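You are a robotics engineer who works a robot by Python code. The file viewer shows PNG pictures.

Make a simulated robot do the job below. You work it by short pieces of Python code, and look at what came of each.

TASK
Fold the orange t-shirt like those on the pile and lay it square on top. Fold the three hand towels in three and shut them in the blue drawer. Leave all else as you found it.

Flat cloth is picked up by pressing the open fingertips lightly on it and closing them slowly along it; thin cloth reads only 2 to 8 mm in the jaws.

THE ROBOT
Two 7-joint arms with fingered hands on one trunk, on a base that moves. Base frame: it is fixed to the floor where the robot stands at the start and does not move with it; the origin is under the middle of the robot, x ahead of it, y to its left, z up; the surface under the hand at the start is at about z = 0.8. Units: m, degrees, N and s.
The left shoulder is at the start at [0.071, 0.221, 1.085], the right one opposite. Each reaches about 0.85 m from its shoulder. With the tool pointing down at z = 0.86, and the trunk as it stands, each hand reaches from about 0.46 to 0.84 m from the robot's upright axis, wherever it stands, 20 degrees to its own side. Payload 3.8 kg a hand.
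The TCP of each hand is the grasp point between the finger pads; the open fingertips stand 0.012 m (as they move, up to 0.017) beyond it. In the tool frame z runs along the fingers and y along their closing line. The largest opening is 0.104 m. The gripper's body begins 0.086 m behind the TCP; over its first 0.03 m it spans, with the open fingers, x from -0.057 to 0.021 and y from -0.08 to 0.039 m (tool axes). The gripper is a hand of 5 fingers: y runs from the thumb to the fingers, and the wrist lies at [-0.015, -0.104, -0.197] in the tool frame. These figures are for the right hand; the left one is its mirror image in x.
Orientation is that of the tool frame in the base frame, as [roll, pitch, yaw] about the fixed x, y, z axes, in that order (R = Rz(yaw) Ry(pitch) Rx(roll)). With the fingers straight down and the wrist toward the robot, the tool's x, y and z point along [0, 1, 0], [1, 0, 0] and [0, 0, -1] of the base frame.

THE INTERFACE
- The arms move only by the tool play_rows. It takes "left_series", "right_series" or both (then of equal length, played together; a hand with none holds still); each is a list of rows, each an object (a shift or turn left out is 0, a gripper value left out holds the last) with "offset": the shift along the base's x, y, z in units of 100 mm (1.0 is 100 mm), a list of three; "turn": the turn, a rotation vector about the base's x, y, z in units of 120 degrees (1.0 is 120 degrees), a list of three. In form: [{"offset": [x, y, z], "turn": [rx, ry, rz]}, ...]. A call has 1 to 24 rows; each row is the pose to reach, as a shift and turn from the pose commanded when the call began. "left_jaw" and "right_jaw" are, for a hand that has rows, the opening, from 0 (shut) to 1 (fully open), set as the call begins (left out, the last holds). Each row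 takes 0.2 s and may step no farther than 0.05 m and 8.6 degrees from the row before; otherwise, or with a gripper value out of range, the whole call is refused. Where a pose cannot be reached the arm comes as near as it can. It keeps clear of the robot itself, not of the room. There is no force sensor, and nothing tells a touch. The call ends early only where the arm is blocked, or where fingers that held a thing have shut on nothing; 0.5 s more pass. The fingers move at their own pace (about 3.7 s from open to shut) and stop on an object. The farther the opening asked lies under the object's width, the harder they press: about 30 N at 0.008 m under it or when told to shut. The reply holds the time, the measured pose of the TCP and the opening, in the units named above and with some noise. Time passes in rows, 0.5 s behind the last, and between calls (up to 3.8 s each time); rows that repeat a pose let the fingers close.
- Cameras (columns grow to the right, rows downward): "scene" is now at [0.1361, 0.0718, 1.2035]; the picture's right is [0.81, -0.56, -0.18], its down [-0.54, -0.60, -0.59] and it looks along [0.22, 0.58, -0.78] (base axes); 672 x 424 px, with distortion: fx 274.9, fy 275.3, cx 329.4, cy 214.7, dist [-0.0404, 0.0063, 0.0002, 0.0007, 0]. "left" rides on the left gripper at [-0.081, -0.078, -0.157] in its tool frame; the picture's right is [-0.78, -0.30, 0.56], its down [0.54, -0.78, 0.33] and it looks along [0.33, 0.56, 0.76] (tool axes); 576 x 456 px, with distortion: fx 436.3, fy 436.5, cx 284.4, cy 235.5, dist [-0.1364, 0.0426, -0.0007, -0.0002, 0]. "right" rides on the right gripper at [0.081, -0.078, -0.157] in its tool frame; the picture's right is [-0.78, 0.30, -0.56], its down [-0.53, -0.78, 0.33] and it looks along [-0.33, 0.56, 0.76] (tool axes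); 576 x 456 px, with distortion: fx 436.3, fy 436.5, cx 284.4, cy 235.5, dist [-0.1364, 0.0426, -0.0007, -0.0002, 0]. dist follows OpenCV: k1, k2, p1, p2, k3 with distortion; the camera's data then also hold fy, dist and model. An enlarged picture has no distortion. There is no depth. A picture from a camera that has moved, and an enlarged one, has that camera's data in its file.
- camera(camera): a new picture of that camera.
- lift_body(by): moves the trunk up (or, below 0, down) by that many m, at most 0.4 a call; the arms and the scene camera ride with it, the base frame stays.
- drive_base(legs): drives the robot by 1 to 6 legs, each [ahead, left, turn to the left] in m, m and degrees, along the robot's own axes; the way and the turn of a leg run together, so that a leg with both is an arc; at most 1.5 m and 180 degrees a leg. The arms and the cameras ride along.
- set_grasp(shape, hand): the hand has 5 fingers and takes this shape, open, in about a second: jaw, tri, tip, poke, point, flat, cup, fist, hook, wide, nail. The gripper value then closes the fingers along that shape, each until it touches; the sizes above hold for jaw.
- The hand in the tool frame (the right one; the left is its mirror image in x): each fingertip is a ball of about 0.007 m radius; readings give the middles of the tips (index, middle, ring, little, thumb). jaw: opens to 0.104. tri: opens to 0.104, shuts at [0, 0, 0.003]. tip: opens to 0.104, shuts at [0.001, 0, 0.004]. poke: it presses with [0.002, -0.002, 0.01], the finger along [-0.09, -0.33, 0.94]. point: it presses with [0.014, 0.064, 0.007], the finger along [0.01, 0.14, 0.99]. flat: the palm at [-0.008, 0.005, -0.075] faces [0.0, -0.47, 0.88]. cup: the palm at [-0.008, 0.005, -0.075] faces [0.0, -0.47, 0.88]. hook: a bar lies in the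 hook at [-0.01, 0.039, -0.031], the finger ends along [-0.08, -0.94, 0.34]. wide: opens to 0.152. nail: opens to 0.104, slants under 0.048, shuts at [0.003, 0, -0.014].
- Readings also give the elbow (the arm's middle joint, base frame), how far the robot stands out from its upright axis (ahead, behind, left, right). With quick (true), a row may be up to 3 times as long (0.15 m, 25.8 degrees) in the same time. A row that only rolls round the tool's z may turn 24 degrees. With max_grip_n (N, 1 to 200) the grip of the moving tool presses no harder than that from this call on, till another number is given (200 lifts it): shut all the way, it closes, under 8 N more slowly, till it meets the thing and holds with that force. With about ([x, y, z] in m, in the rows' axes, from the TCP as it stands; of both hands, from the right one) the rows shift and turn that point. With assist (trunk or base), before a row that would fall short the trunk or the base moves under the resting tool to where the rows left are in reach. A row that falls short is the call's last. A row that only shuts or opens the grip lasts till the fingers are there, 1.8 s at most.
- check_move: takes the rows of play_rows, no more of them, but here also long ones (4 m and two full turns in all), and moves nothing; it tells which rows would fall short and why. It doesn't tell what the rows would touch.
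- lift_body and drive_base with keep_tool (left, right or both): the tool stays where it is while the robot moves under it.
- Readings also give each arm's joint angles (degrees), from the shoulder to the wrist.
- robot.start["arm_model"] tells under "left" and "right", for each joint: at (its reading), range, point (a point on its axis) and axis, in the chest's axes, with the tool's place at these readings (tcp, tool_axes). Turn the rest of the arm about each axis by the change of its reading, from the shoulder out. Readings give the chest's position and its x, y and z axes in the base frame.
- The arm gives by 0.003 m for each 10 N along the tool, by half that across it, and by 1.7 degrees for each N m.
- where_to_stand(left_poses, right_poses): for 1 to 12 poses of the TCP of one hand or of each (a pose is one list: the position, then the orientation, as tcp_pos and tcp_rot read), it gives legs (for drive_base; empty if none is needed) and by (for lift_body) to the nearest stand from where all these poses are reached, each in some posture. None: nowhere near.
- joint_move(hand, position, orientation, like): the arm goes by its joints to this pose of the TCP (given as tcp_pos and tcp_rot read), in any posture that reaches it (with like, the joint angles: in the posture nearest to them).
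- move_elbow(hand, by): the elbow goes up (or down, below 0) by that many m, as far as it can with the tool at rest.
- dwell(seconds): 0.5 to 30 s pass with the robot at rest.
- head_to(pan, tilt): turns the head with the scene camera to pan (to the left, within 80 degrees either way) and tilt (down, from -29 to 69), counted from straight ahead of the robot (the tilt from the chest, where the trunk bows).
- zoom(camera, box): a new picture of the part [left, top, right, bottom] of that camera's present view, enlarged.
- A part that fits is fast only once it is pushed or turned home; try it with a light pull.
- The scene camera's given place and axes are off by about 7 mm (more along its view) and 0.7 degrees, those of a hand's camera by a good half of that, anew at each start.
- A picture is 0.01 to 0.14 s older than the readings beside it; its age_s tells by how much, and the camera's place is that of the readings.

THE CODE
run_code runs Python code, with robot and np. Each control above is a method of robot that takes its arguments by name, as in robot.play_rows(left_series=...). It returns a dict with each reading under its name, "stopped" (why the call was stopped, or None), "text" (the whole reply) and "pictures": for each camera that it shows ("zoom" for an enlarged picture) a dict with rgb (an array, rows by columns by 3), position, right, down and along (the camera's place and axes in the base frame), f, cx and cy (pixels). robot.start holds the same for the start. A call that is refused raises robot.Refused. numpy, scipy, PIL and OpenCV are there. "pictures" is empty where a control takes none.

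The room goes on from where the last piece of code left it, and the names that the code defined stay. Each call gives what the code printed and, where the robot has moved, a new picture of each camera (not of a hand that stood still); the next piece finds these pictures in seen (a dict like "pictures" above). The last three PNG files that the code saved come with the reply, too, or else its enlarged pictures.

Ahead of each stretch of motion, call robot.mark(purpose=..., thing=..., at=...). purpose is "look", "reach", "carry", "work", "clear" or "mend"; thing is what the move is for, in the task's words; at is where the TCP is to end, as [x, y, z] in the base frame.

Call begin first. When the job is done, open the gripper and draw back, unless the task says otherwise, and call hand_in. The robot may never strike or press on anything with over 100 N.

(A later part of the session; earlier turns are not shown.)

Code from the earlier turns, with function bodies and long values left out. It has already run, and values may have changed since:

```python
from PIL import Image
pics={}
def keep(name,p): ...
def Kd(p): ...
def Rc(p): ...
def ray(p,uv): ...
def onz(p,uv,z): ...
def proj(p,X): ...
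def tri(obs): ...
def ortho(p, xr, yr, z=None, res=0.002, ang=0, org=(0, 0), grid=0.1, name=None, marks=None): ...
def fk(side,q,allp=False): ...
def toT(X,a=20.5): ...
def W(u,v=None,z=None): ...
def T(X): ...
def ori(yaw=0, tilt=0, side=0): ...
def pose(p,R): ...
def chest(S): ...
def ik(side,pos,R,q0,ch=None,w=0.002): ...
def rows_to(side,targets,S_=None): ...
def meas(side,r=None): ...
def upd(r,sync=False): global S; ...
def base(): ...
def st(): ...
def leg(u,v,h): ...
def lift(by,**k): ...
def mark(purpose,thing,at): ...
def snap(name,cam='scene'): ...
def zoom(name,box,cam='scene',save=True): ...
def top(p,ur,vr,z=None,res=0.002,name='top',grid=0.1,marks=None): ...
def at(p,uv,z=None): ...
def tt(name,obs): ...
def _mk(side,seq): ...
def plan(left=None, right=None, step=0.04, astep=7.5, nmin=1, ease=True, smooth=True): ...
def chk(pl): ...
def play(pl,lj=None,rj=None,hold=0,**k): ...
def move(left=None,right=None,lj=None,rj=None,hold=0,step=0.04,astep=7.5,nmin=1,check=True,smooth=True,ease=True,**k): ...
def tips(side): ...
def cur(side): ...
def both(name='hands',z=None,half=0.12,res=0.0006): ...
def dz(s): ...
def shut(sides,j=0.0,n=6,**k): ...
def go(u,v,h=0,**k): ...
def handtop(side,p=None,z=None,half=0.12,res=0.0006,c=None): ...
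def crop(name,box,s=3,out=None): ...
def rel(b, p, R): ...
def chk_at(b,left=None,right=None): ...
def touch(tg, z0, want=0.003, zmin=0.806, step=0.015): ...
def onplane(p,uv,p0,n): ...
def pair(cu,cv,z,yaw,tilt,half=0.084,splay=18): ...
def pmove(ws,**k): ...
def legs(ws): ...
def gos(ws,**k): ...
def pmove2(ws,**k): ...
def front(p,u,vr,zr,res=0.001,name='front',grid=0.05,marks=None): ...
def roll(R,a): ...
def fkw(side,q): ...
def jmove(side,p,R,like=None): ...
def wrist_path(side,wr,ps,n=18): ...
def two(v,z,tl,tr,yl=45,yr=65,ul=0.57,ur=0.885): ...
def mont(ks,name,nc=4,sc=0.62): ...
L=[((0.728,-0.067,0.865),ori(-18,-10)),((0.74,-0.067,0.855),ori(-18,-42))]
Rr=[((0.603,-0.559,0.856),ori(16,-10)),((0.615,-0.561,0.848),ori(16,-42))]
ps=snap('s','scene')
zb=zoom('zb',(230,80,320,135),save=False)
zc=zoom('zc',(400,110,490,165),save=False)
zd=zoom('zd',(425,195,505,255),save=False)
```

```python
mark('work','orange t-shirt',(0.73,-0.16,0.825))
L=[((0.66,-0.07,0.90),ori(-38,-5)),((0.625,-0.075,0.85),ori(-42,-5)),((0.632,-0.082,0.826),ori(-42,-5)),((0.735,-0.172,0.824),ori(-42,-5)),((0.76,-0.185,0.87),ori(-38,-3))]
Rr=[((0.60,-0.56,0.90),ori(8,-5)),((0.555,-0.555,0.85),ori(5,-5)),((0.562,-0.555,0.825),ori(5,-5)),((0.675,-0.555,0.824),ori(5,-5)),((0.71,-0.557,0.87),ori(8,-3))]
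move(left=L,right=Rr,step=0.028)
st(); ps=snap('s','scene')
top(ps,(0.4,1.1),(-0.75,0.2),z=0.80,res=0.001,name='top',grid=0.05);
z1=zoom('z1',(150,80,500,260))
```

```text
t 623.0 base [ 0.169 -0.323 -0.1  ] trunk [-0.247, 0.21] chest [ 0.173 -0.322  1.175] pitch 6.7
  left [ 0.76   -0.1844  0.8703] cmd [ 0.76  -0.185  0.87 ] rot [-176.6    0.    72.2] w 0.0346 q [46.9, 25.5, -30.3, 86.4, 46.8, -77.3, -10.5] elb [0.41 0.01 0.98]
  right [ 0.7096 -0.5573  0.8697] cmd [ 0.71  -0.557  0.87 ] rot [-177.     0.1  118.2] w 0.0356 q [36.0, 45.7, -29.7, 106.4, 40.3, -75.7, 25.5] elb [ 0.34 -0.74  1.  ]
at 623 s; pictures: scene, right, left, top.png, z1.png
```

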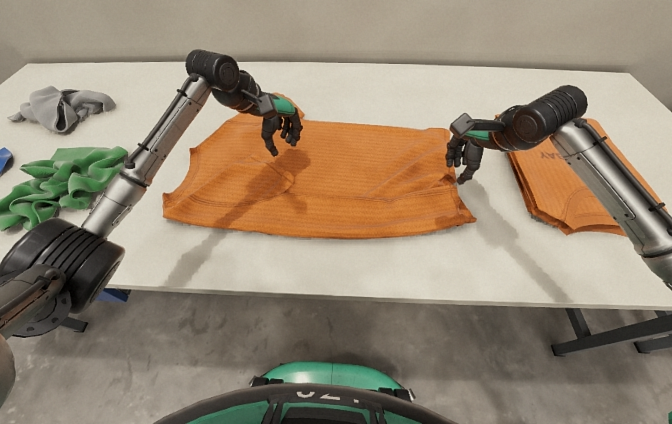

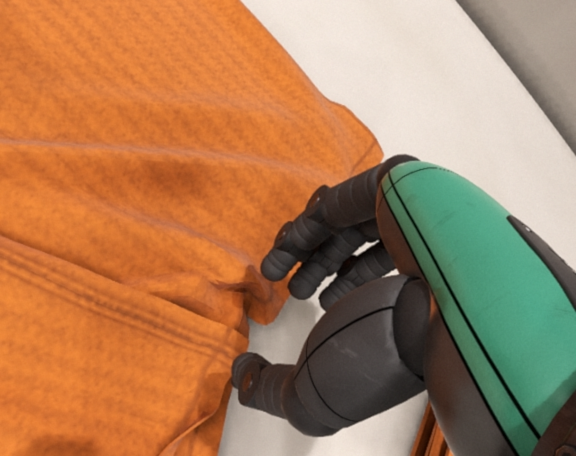

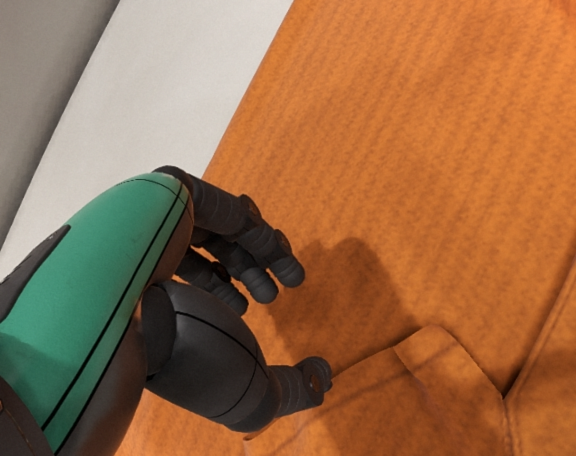

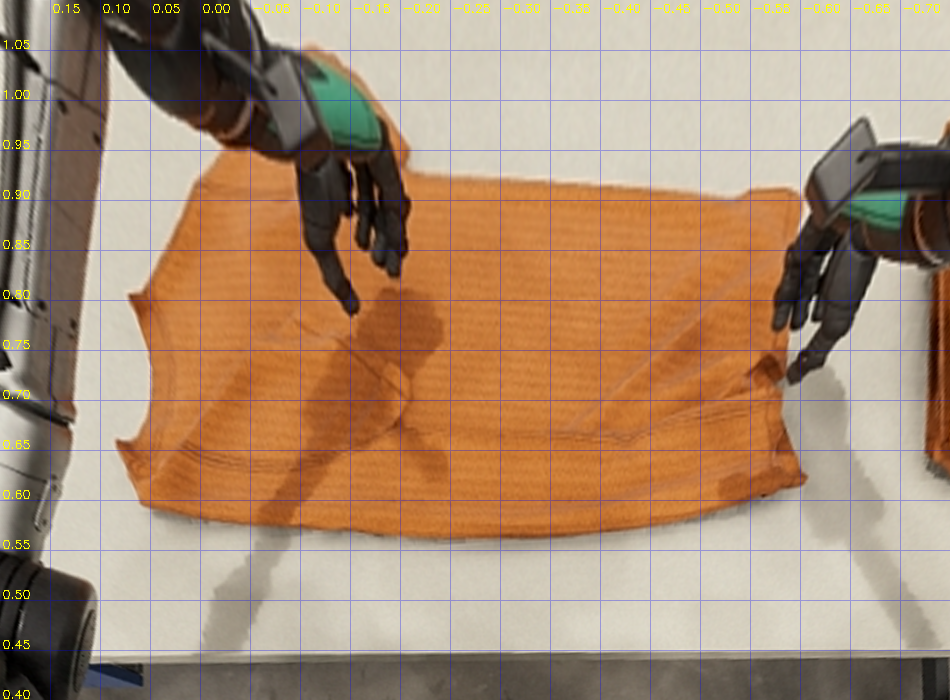

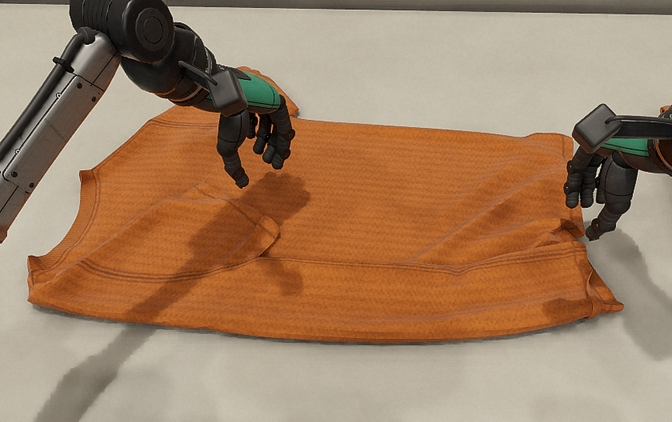

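```python
mark('mend','orange t-shirt',(0.59,-0.55,0.816))
move(right=[((0.665,-0.552,0.862),ori(10,0)),((0.652,-0.548,0.832),ori(10,0))],left=[((0.80,-0.15,0.90),ori(-30,0)),((0.85,-0.11,0.92),ori(-22,0))],step=0.03)
touch({'right':(0.652,-0.548)},0.816,want=0.002)
z=cur('right')[2]
move(right=[((0.59,-0.553,z),None)],step=0.014,check=False); st()
ps=snap('s','scene')
top(ps,(0.4,1.1),(-0.75,0.2),z=0.80,res=0.001,name='top',grid=0.05);
```

```text
{'right': (0.816, 0.0023)}
t 627.2 base [ 0.169 -0.323 -0.1  ] trunk [-0.247, 0.21] chest [ 0.173 -0.322  1.174] pitch 6.7
  left [ 0.8499 -0.11    0.9201] cmd [ 0.85 -0.11  0.92] rot [-179.8    0.2   88.2] w 0.0346 q [59.9, 23.1, -26.6, 66.7, 42.6, -73.7, -8.1] elb [0.45 0.   1.03]
  right [ 0.5912 -0.5529  0.818 ] cmd [ 0.59  -0.553  0.816] rot [179.8   0.  120.3] w 0.0338 q [6.3, 63.0, -22.8, 129.3, 31.9, -60.9, 40.3] elb [ 0.24 -0.8   1.03]
at 627 s; pictures: scene, right, left, top.png
```

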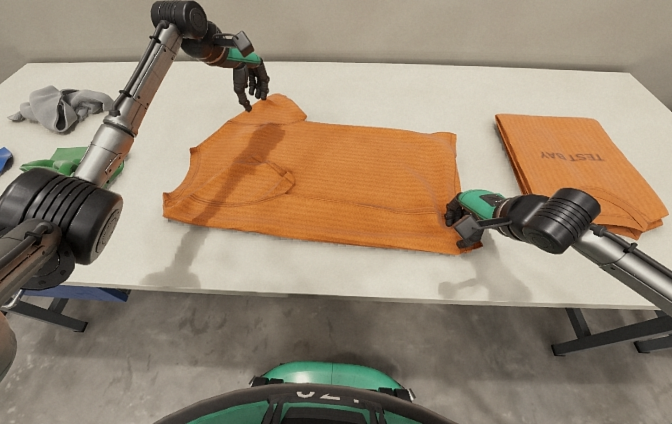

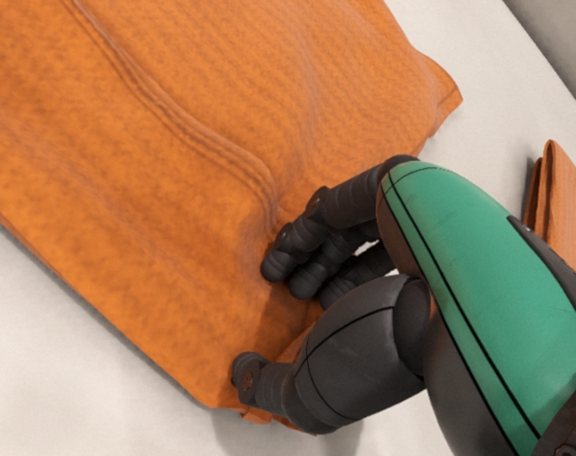

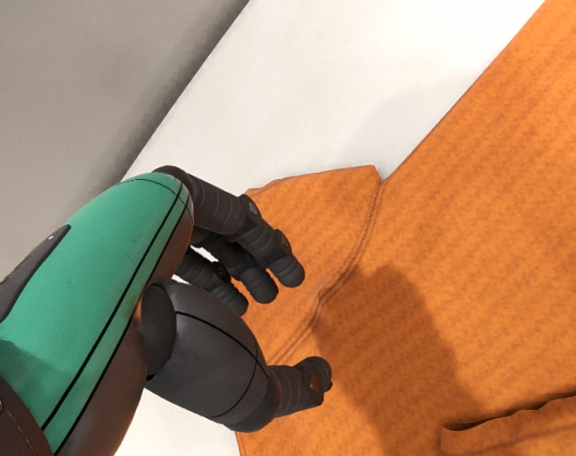

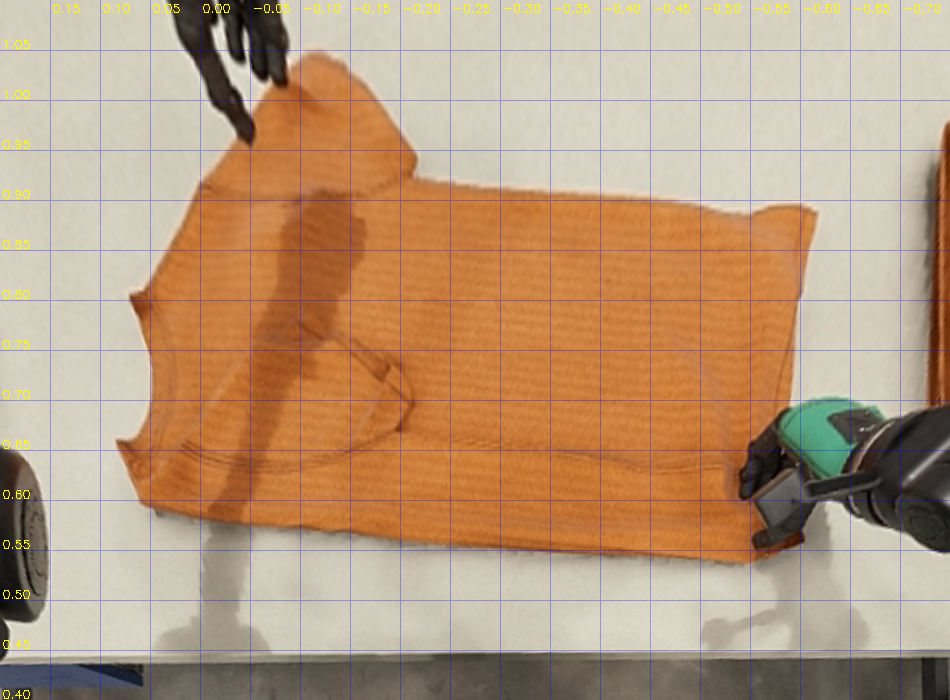

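```python
mark('reach','orange t-shirt',(1.015,-0.10,0.813))
move(right=[((0.592,-0.554,0.86),ori(10,0)),((0.68,-0.565,0.915),ori(14,0)),((0.775,-0.572,0.92),ori(16,0))],left=[((0.86,-0.108,0.92),ori(-22,1)),((0.89,-0.10,0.92),ori(-20,3)),((0.92,-0.092,0.92),ori(-18,5))],step=0.035)
go(0.255,-0.325,0); lift(-0.04); st()
print(chk(plan([((1.015,-0.10,0.81),ori(-18,3))],[((0.862,-0.58,0.812),ori(16,0))]))[:300])
both(z=0.806,half=0.12,res=0.0005)
```

```text
t 632.5 base [ 0.258 -0.326  0.2  ] trunk [-0.206, 0.25] chest [ 0.272 -0.323  1.133] pitch 9.4
  left [ 1.0045 -0.0917  0.8816] cmd [ 1.0045 -0.0917  0.8816] rot [175.1  -0.1  92.3] w 0.0346 q [68.8, 14.1, -15.8, 48.7, 33.0, -65.5, -16.7] elb [ 0.57 -0.04  1.01]
  right [ 0.8602 -0.5727  0.8811] cmd [ 0.8602 -0.5727  0.8811] rot [179.8   0.1 126.2] w 0.0356 q [46.7, 39.3, -23.4, 96.0, 45.5, -77.9, 7.7] elb [ 0.48 -0.72  0.96]
every row is in reach
at 632 s; pictures: scene, right, left, hands.png
```

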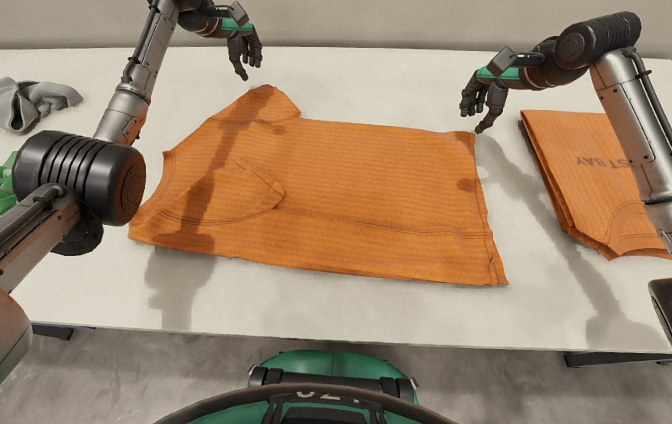

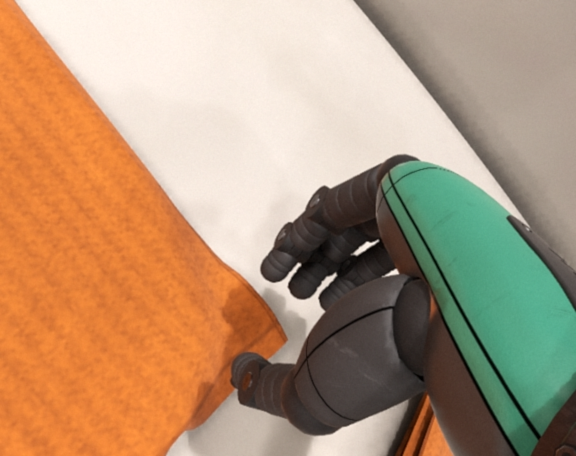

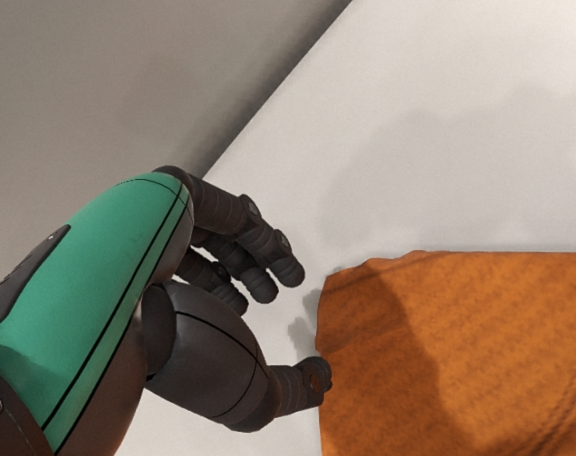

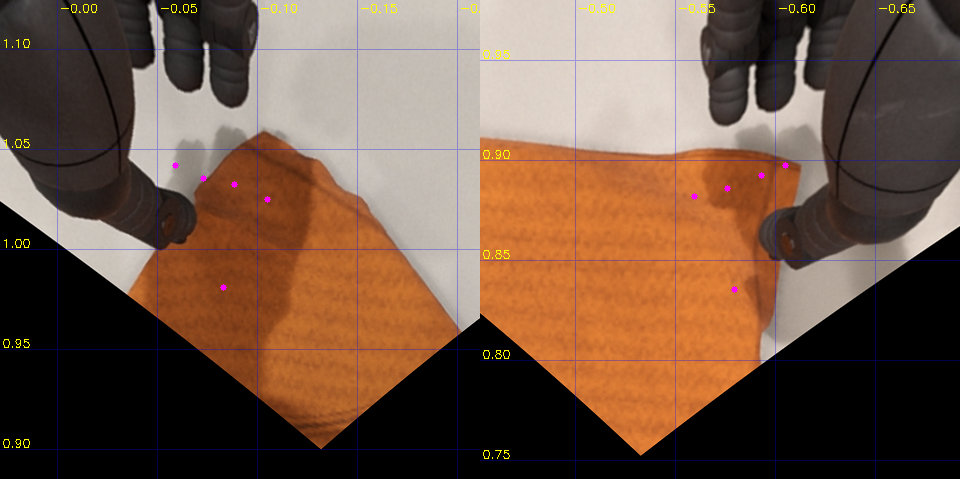

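```python
move(left=[((1.021,-0.102,0.832),ori(-18,2))],right=[((0.877,-0.577,0.833),ori(16,0))],step=0.025,ease=False)
touch({'left':(1.021,-0.102),'right':(0.877,-0.577)},{'left':0.811,'right':0.8125},want=0.003)
shut(['left','right'],0.0,n=7)
L=[((1.015,-0.101,0.85),ori(-18,6)),((0.96,-0.097,0.918),ori(-18,18)),((0.85,-0.088,0.955),ori(-18,32)),((0.75,-0.08,0.925),ori(-18,40)),((0.69,-0.076,0.86),ori(-18,42))]
Rr=[((0.876,-0.577,0.828),ori(16,6)),((0.866,-0.576,0.848),ori(16,18)),((0.83,-0.573,0.864),ori(16,32)),((0.80,-0.571,0.86),ori(16,40)),((0.785,-0.57,0.848),ori(16,42))]
print(chk(plan(L,Rr,step=0.028))[:300]); st()
```

```text
{'left': (0.811, 0.0037), 'right': (0.8125, 0.0026)}
every row is in reach
t 637.9 base [ 0.259 -0.326  0.2  ] trunk [-0.206, 0.25] chest [ 0.271 -0.324  1.132] pitch 9.4
  left [ 1.0216 -0.1025  0.8149] cmd [ 1.021 -0.102  0.811] rot [177.9   0.1  92.3] w 0.0 q [82.2, 6.5, -17.9, 12.4, 36.4, -48.7, -27.9] elb [ 0.6  -0.08  1.07]
  right [ 0.8773 -0.5765  0.8157] cmd [ 0.877  -0.577   0.8125] rot [179.7   0.1 126.3] w 0.0 q [44.0, 36.5, -25.5, 87.9, 43.1, -68.9, 3.8] elb [ 0.47 -0.71  0.94]
at 638 s; pictures: scene, right, left
```

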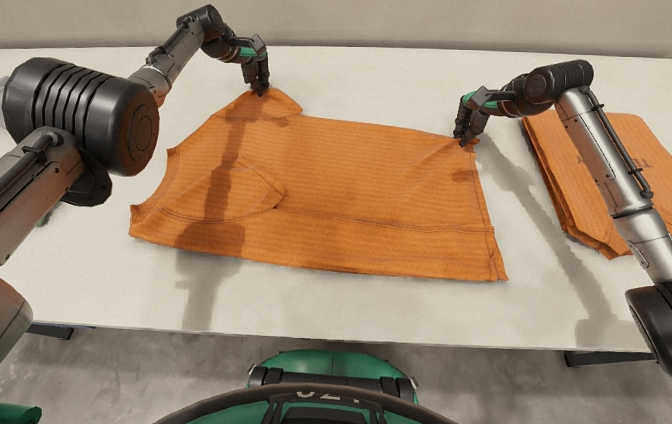

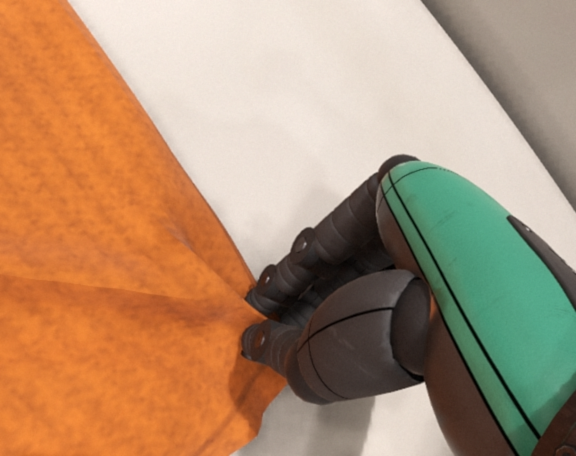

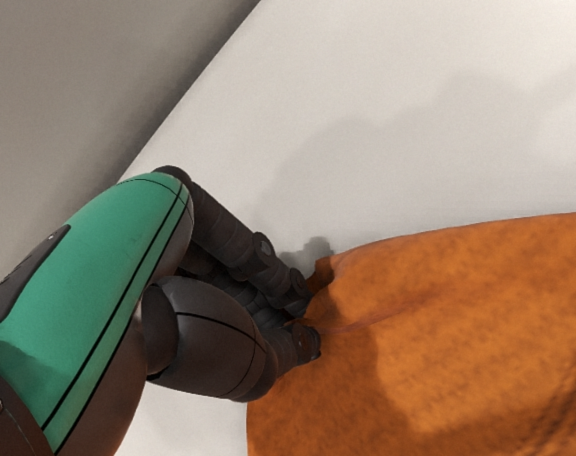

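```python
mark('work','orange t-shirt',(0.68,-0.076,0.845))
move(left=L[:2],right=Rr[:2],step=0.028)
r=lift(0.06,keep_tool='both'); st()
move(left=L[2:],right=Rr[2:],step=0.028); st()
ps=snap('s','scene')
top(ps,(0.4,1.1),(-0.75,0.2),z=0.803,res=0.001,name='top',grid=0.05);
```

```text
t 641.3 base [ 0.259 -0.326  0.2  ] trunk [-0.266, 0.19] chest [ 0.254 -0.324  1.193] pitch 5.7
  left [ 0.961  -0.0969  0.9149] cmd [ 0.961  -0.0969  0.9149] rot [162.3   0.   92.3] w 0.0 q [45.4, 18.1, -11.7, 71.6, 35.4, -55.2, -15.0] elb [ 0.49 -0.02  0.99]
  right [ 0.8673 -0.5755  0.8458] cmd [ 0.8673 -0.5755  0.8458] rot [162.3   0.  126.4] w 0.0 q [25.5, 38.4, -20.9, 92.6, 39.9, -43.5, 3.0] elb [ 0.4  -0.72  0.98]
t 644.7 base [ 0.259 -0.326  0.2  ] trunk [-0.266, 0.19] chest [ 0.253 -0.324  1.194] pitch 5.5
  left [ 0.6895 -0.0761  0.8609] cmd [ 0.69  -0.076  0.86 ] rot [138.   -0.2  92.6] w 0.0 q [-30.7, 33.1, 7.4, 125.1, 59.5, -9.7, -29.3] elb [0.17 0.06 0.98]
  right [ 0.784  -0.5701  0.8491] cmd [ 0.785 -0.57   0.848] rot [137.9  -0.2 126.6] w 0.0 q [-7.7, 38.3, -6.7, 109.4, 30.2, -9.4, 5.0] elb [ 0.27 -0.72  0.96]
at 645 s; pictures: scene, right, left, top.png
```

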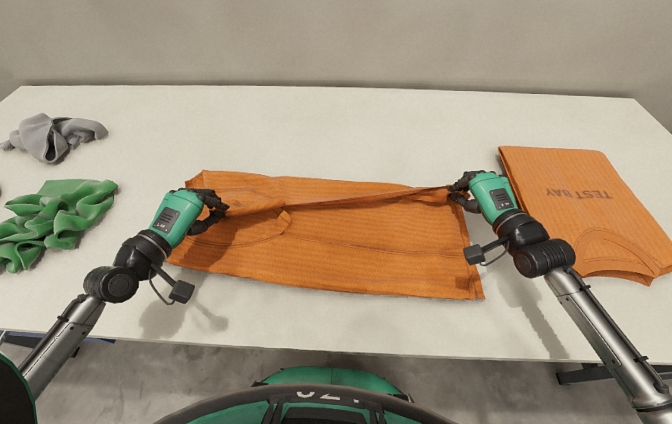

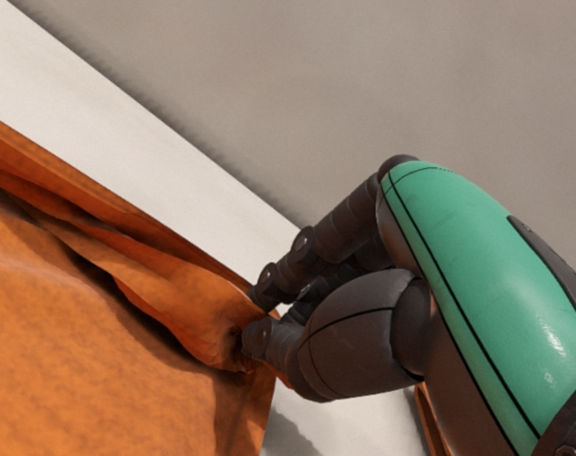

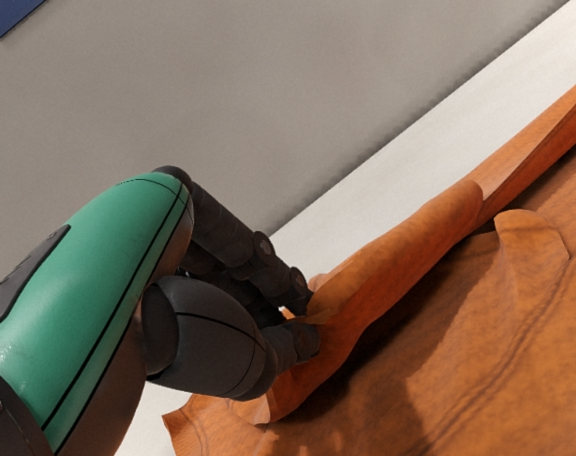

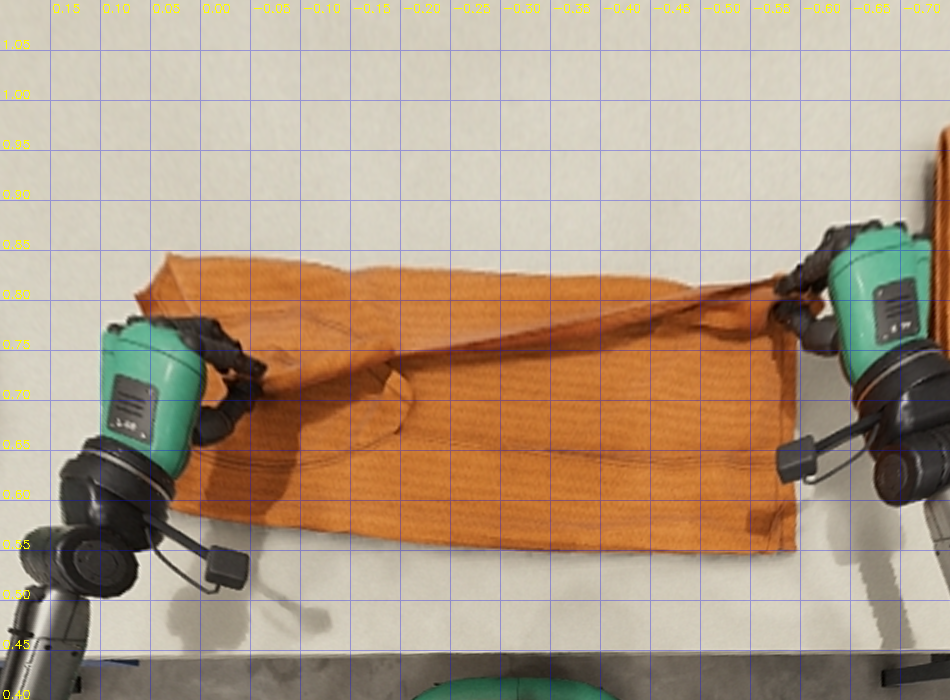

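```python
move(left=[((0.692,-0.076,0.843),None)],right=[((0.78,-0.571,0.84),None)],step=0.012)
mark('clear','orange t-shirt',(0.60,-0.10,0.93))
shut(['left','right'],0.33,n=5)
L=[((0.675,-0.08,0.846),ori(-18,25)),((0.635,-0.09,0.85),ori(-18,10)),((0.59,-0.09,0.93),ori(-18,5))]
Rr=[((0.755,-0.57,0.842),ori(16,22)),((0.705,-0.566,0.842),ori(16,6)),((0.67,-0.575,0.93),ori(16,3))]
move(left=L,right=Rr,step=0.025); st()
ps=snap('s','scene')
top(ps,(0.4,1.1),(-0.75,0.2),z=0.803,res=0.001,name='top',grid=0.05);
z1=zoom('z1',(140,130,500,320))
```

```text
Traceback (most recent call last):
  File "code173", line 6, in <module>
    move(left=L,right=Rr,step=0.025); st()
    ~~~~^^^^^^^^^^^^^^^^^^^^^^^^^^^^
  File "code12", line 63, in move
    if 'short' in c: raise RuntimeError(c)
                     ^^^^^^^^^^^^^^^^^^^^^
RuntimeError: left hand would fall short: row 9, 10, 11 (row 9: joint 4 at its end (1 is at the shoulder); short by 0.022 m and 1.0 degrees; the last pose is in reach with the trunk moved by 0.1 m; with assist the robot looks for a place from which the rows are in reach)
at 648 s; pictures: scene, right, left
```

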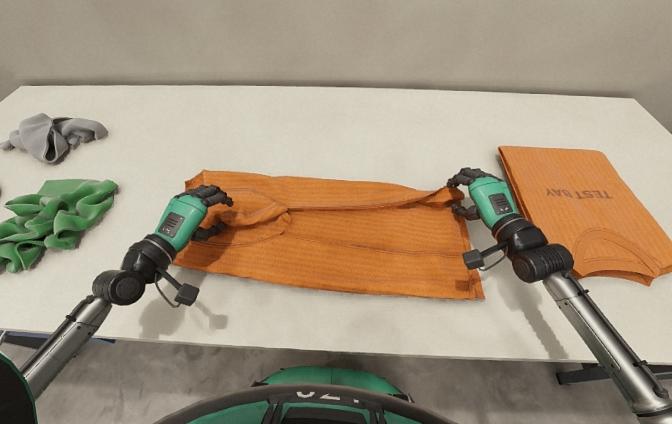

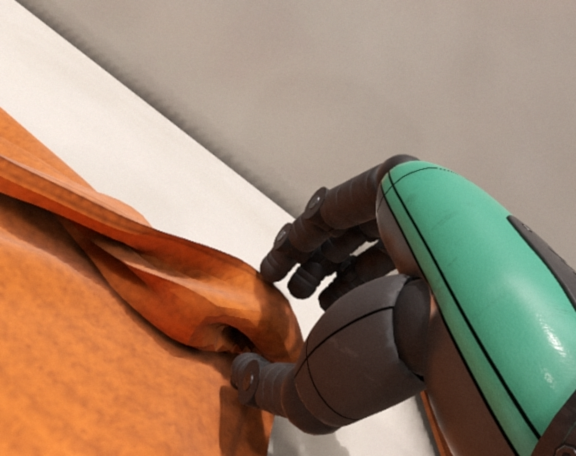

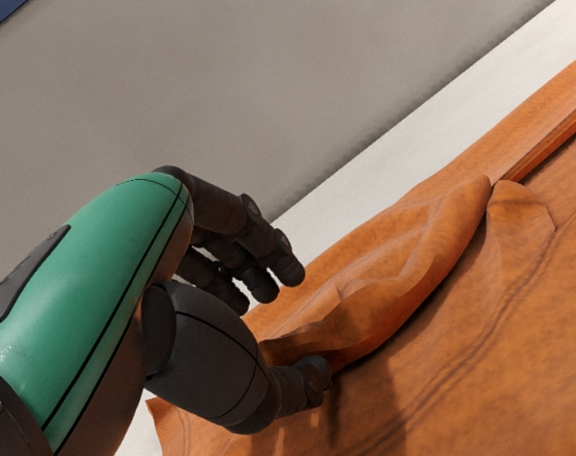

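```python
za=zoom('za',(175,160,315,250)); zb=zoom('zb',(370,155,490,235))
ps=snap('s','scene'); top(ps,(0.5,0.95),(-0.7,0.15),z=0.81,res=0.0008,name='top',grid=0.05,marks=np.vstack([tips('left'),tips('right')]));
```

```text
at 648 s; pictures: za.png, zb.png, top.png
```

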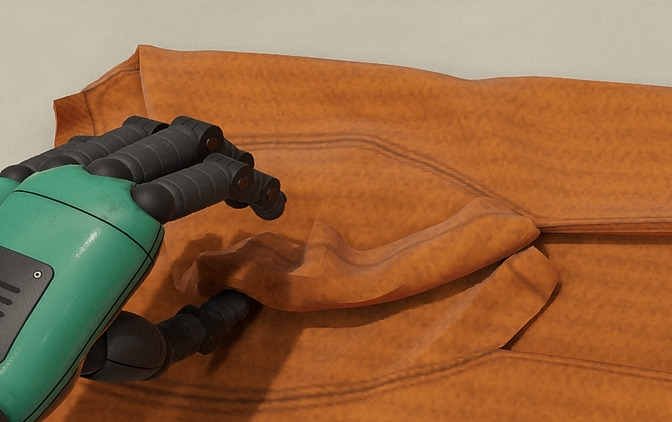

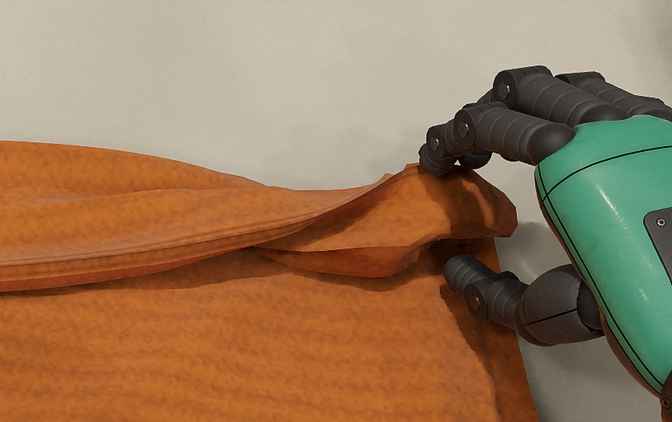

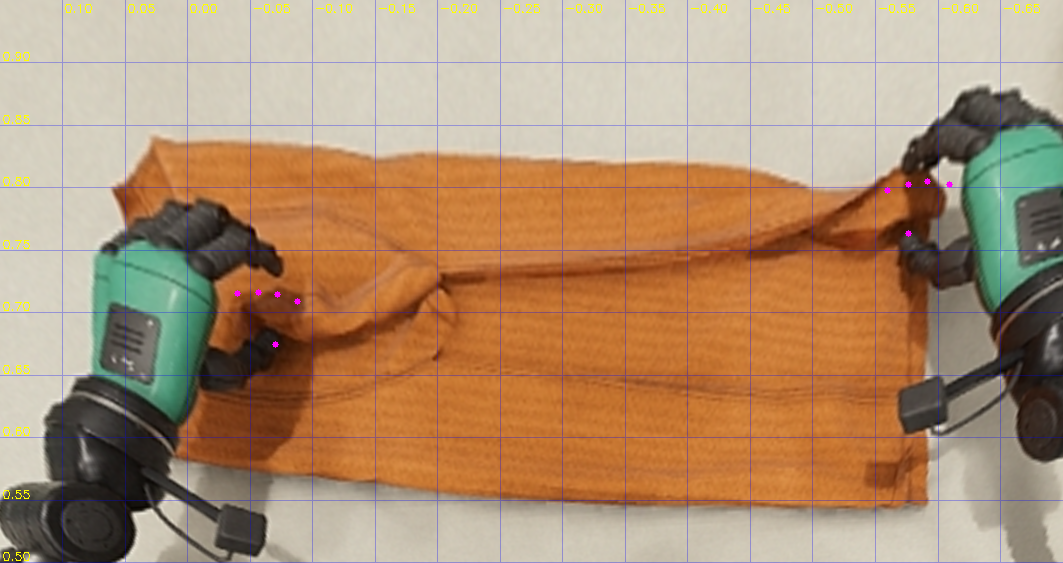

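```python
L=[((0.69,-0.085,0.84),ori(-10,20)),((0.665,-0.10,0.834),ori(-2,3)),((0.62,-0.125,0.836),ori(0,0)),((0.63,-0.11,0.92),ori(-8,0))]
Rr=[((0.778,-0.568,0.838),ori(12,20)),((0.752,-0.565,0.834),ori(8,3)),((0.70,-0.562,0.836),ori(8,0)),((0.68,-0.575,0.92),ori(14,0))]
move(left=L,right=Rr,step=0.022); st()
ps=snap('s','scene')
top(ps,(0.5,0.95),(-0.7,0.15),z=0.805,res=0.0008,name='top',grid=0.05);
z1=zoom('z1',(140,130,500,320))
```

```text
Traceback (most recent call last):
  File "code175", line 3, in <module>
    move(left=L,right=Rr,step=0.022); st()
    ~~~~^^^^^^^^^^^^^^^^^^^^^^^^^^^^
  File "code12", line 63, in move
    if 'short' in c: raise RuntimeError(c)
                     ^^^^^^^^^^^^^^^^^^^^^
RuntimeError: left hand would fall short: row 14, 15 (row 14: joint 4 at its end (1 is at the shoulder); short by 0.009 m and 1.0 degrees; the last pose is in reach with the trunk moved by 0.05 m; with assist the robot looks for a place from which the rows are in reach)
at 648 s; pictures: scene
```

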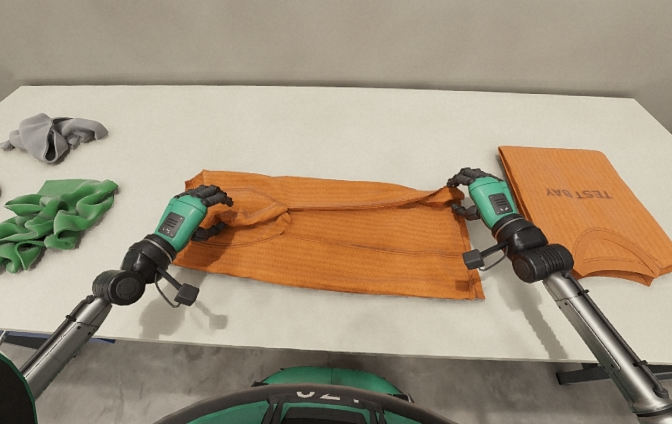

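```python
L[3]=((0.655,-0.12,0.91),ori(-8,-5))
move(left=L,right=Rr,step=0.022); st()
ps=snap('s','scene')
top(ps,(0.5,0.95),(-0.7,0.15),z=0.805,res=0.0008,name='top',grid=0.05);
z1=zoom('z1',(140,130,500,320))
```

```text
t 651.1 base [ 0.258 -0.326  0.2  ] trunk [-0.266, 0.19] chest [ 0.253 -0.324  1.195] pitch 5.5
  left [ 0.6547 -0.1204  0.9118] cmd [ 0.655 -0.12   0.91 ] rot [-175.2    0.2  102.5] w 0.0356 q [5.9, 17.1, -2.8, 136.4, 17.5, -101.7, 8.9] elb [ 0.32 -0.02  0.91]
  right [ 0.6795 -0.575   0.9213] cmd [ 0.68  -0.575  0.92 ] rot [179.7   0.  124.5] w 0.0331 q [2.8, 44.0, 2.0, 132.6, 41.8, -81.9, 14.8] elb [ 0.31 -0.75  0.98]
at 651 s; pictures: scene, right, left, top.png, z1.png
```

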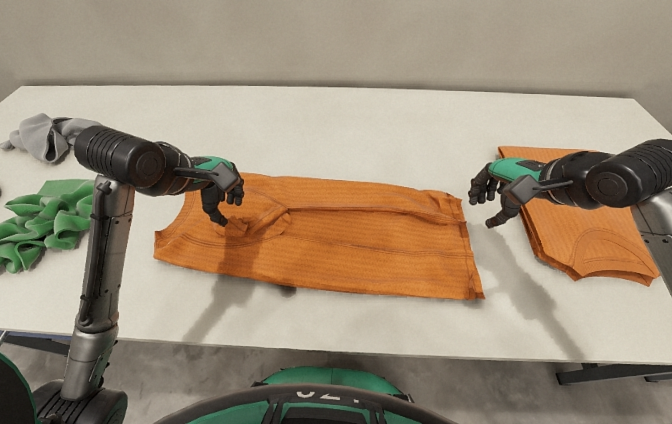

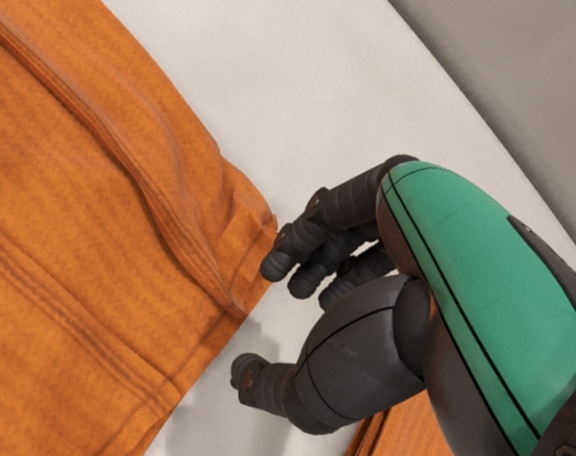

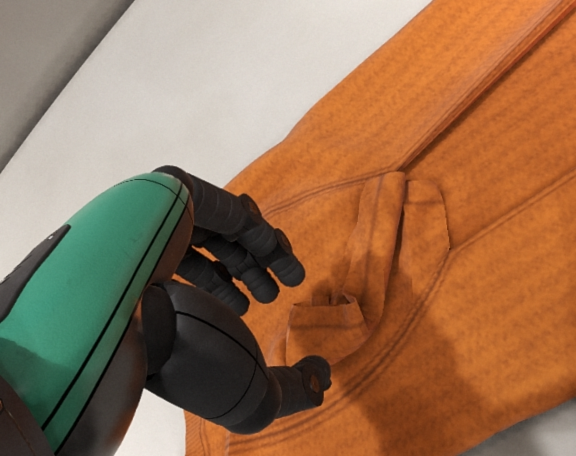

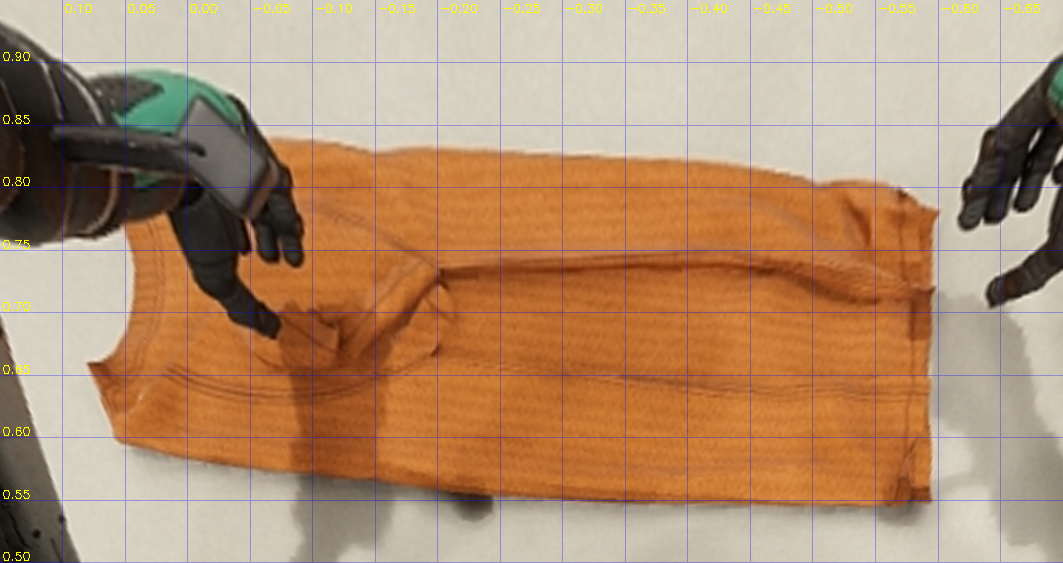

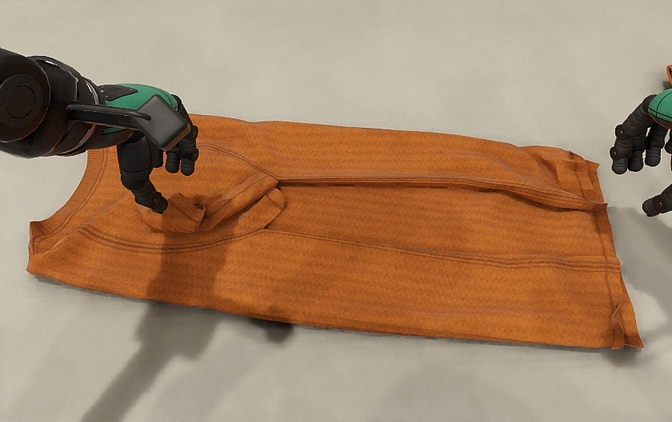

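```python
mark('work','orange t-shirt',(0.63,-0.16,0.829))
L=[((0.73,-0.095,0.875),ori(8,-3)),((0.752,-0.09,0.845),ori(12,-3)),((0.742,-0.095,0.829),ori(12,-3)),((0.628,-0.158,0.829),ori(12,-3)),((0.64,-0.19,0.90),ori(12,-5))]
move(left=L,step=0.026); st()
ps=snap('s','scene')
top(ps,(0.5,0.95),(-0.7,0.15),z=0.805,res=0.0008,name='top',grid=0.05);
z1=zoom('z1',(140,130,500,320))
```

```text
t 654.5 base [ 0.259 -0.326  0.2  ] trunk [-0.266, 0.19] chest [ 0.253 -0.324  1.195] pitch 5.5
  left [ 0.639  -0.1907  0.9014] cmd [ 0.64 -0.19  0.9 ] rot [-175.2   -0.2  122.5] w 0.0356 q [7.8, 11.3, -23.3, 136.5, -8.4, -108.0, 33.5] elb [ 0.33 -0.06  0.9 ]
  right [ 0.6796 -0.5752  0.921 ] cmd [ 0.68  -0.575  0.92 ] rot [179.7   0.  124.4] w 0.0331 q [2.8, 44.0, 2.0, 132.6, 41.8, -81.9, 14.8] elb [ 0.31 -0.75  0.98]
at 654 s; pictures: scene, left, top.png, z1.png
```

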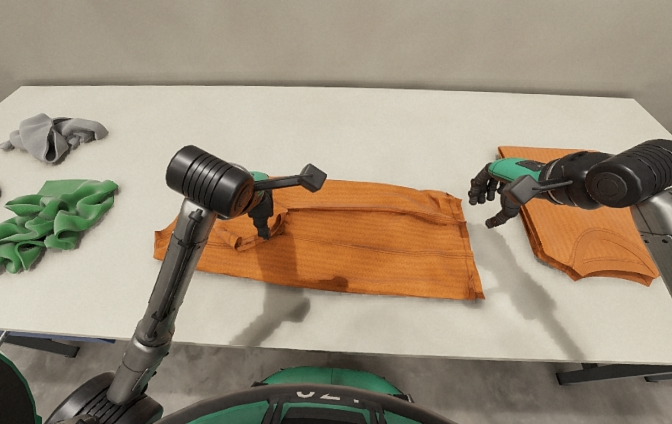

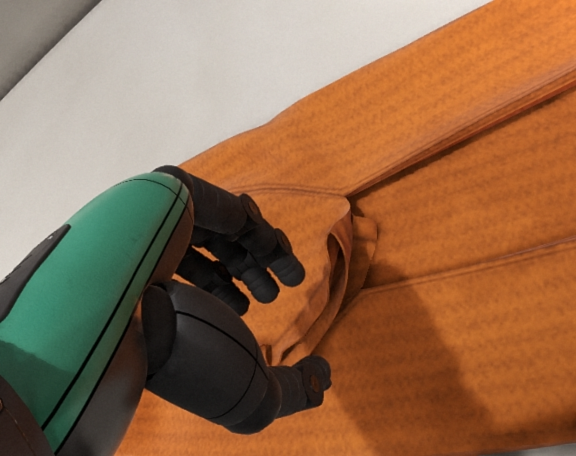

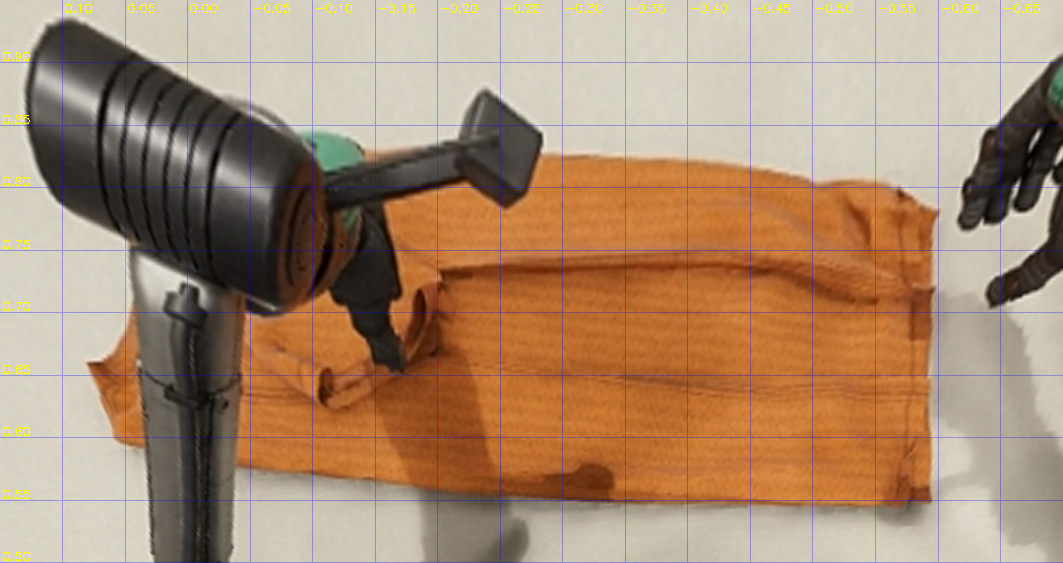

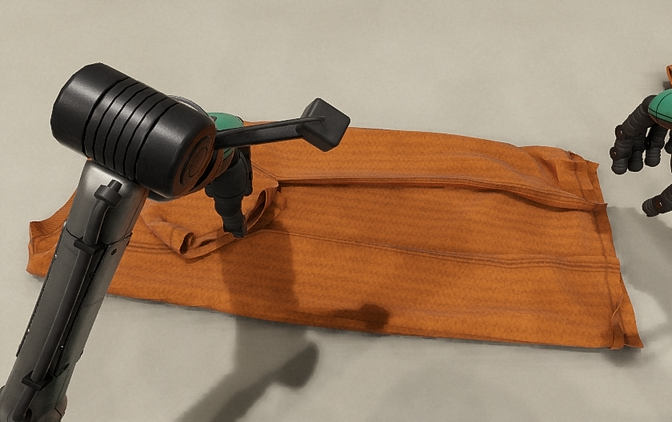

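```python
zp=zoom('zp',(480,130,672,300),save=False)
a=top(zp,(0.55,1.05),(-1.08,-0.66),z=0.822,res=0.001,name=None,grid=0.05)
ims=[a]
for k in ('z_pile2','s5'):
    ims.append(top(pics[k],(0.55,1.05),(-1.08,-0.66),z=0.822,res=0.001,name=None,grid=0.05))
Image.fromarray(np.hstack(ims)).save('cmp.png')
B=(0.22,-0.735,47)
hemL,hemR=pair(0.672,-0.572,0.87,85.4,0,half=0.082)
print(hemL[0],hemR[0])
up=lambda w,z:(np.r_[w[0][:2],z],w[1])
print(chk_at(B,left=[up(hemL,0.95),up(hemL,0.812)],right=[up(hemR,0.95),up(hemR,0.812)]))
```

```text
[ 0.59026413 -0.56542369  0.87      ] [ 0.75373587 -0.57857631  0.87      ]
every row is in reach
at 654 s; pictures: scene, cmp.png
```

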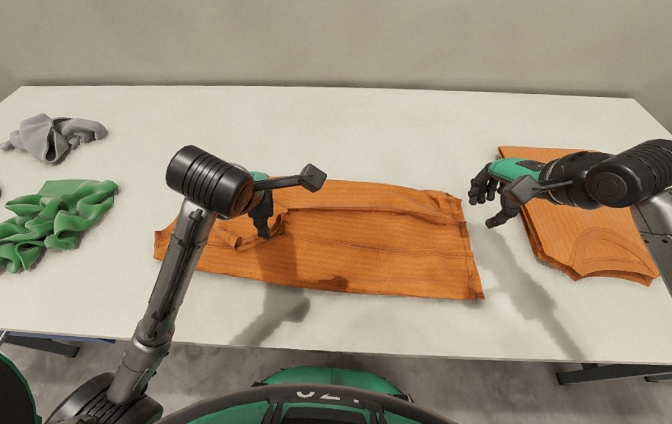

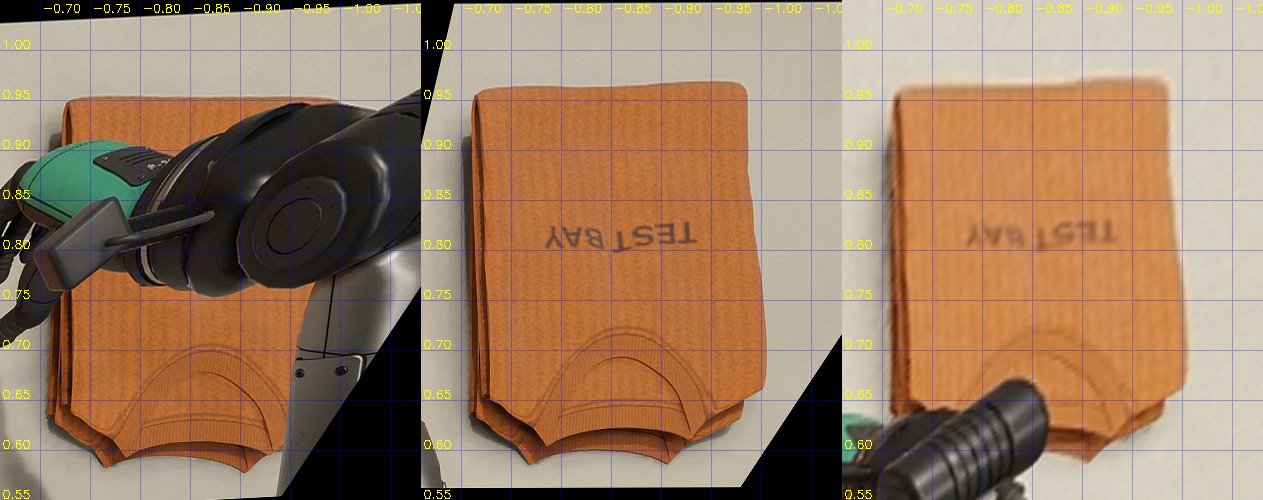

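```python
mark('reach','orange t-shirt',(0.59,-0.565,0.815))
wl=rel(B,*up(hemL,0.93)); wr=rel(B,*up(hemR,0.93))
move(left=[wl],right=[wr],step=0.035)
go(*B); 
move(left=[up(hemL,0.875)],right=[up(hemR,0.875)],step=0.03); st()
upd(robot.head_to(pan=-15,tilt=48)); ps=snap('s','scene')
both(z=0.808,half=0.12,res=0.0005)
top(ps,(0.45,1.0),(-0.75,0.15),z=0.805,res=0.001,name='top',grid=0.05,marks=np.vstack([tips('left'),tips('right')]));
```

```text
t 664.4 base [ 0.217 -0.735 47.   ] trunk [-0.266, 0.191] chest [ 0.215 -0.735  1.194] pitch 5.5
  left [ 0.5905 -0.5663  0.8751] cmd [ 0.5903 -0.5654  0.875 ] rot [-179.9   -0.2  177.6] w 0.0356 q [77.9, -9.4, -96.5, 89.5, 40.4, -105.1, 117.3] elb [ 0.32 -0.41  1.1 ]
  right [ 0.7549 -0.5785  0.875 ] cmd [ 0.7537 -0.5786  0.875 ] rot [ 179.9   -0.2 -146.3] w 0.0331 q [20.2, 45.8, -6.7, 99.5, 74.1, -79.2, -43.2] elb [ 0.61 -0.94  1.  ]
at 666 s; pictures: scene, right, left, hands.png, top.png
```

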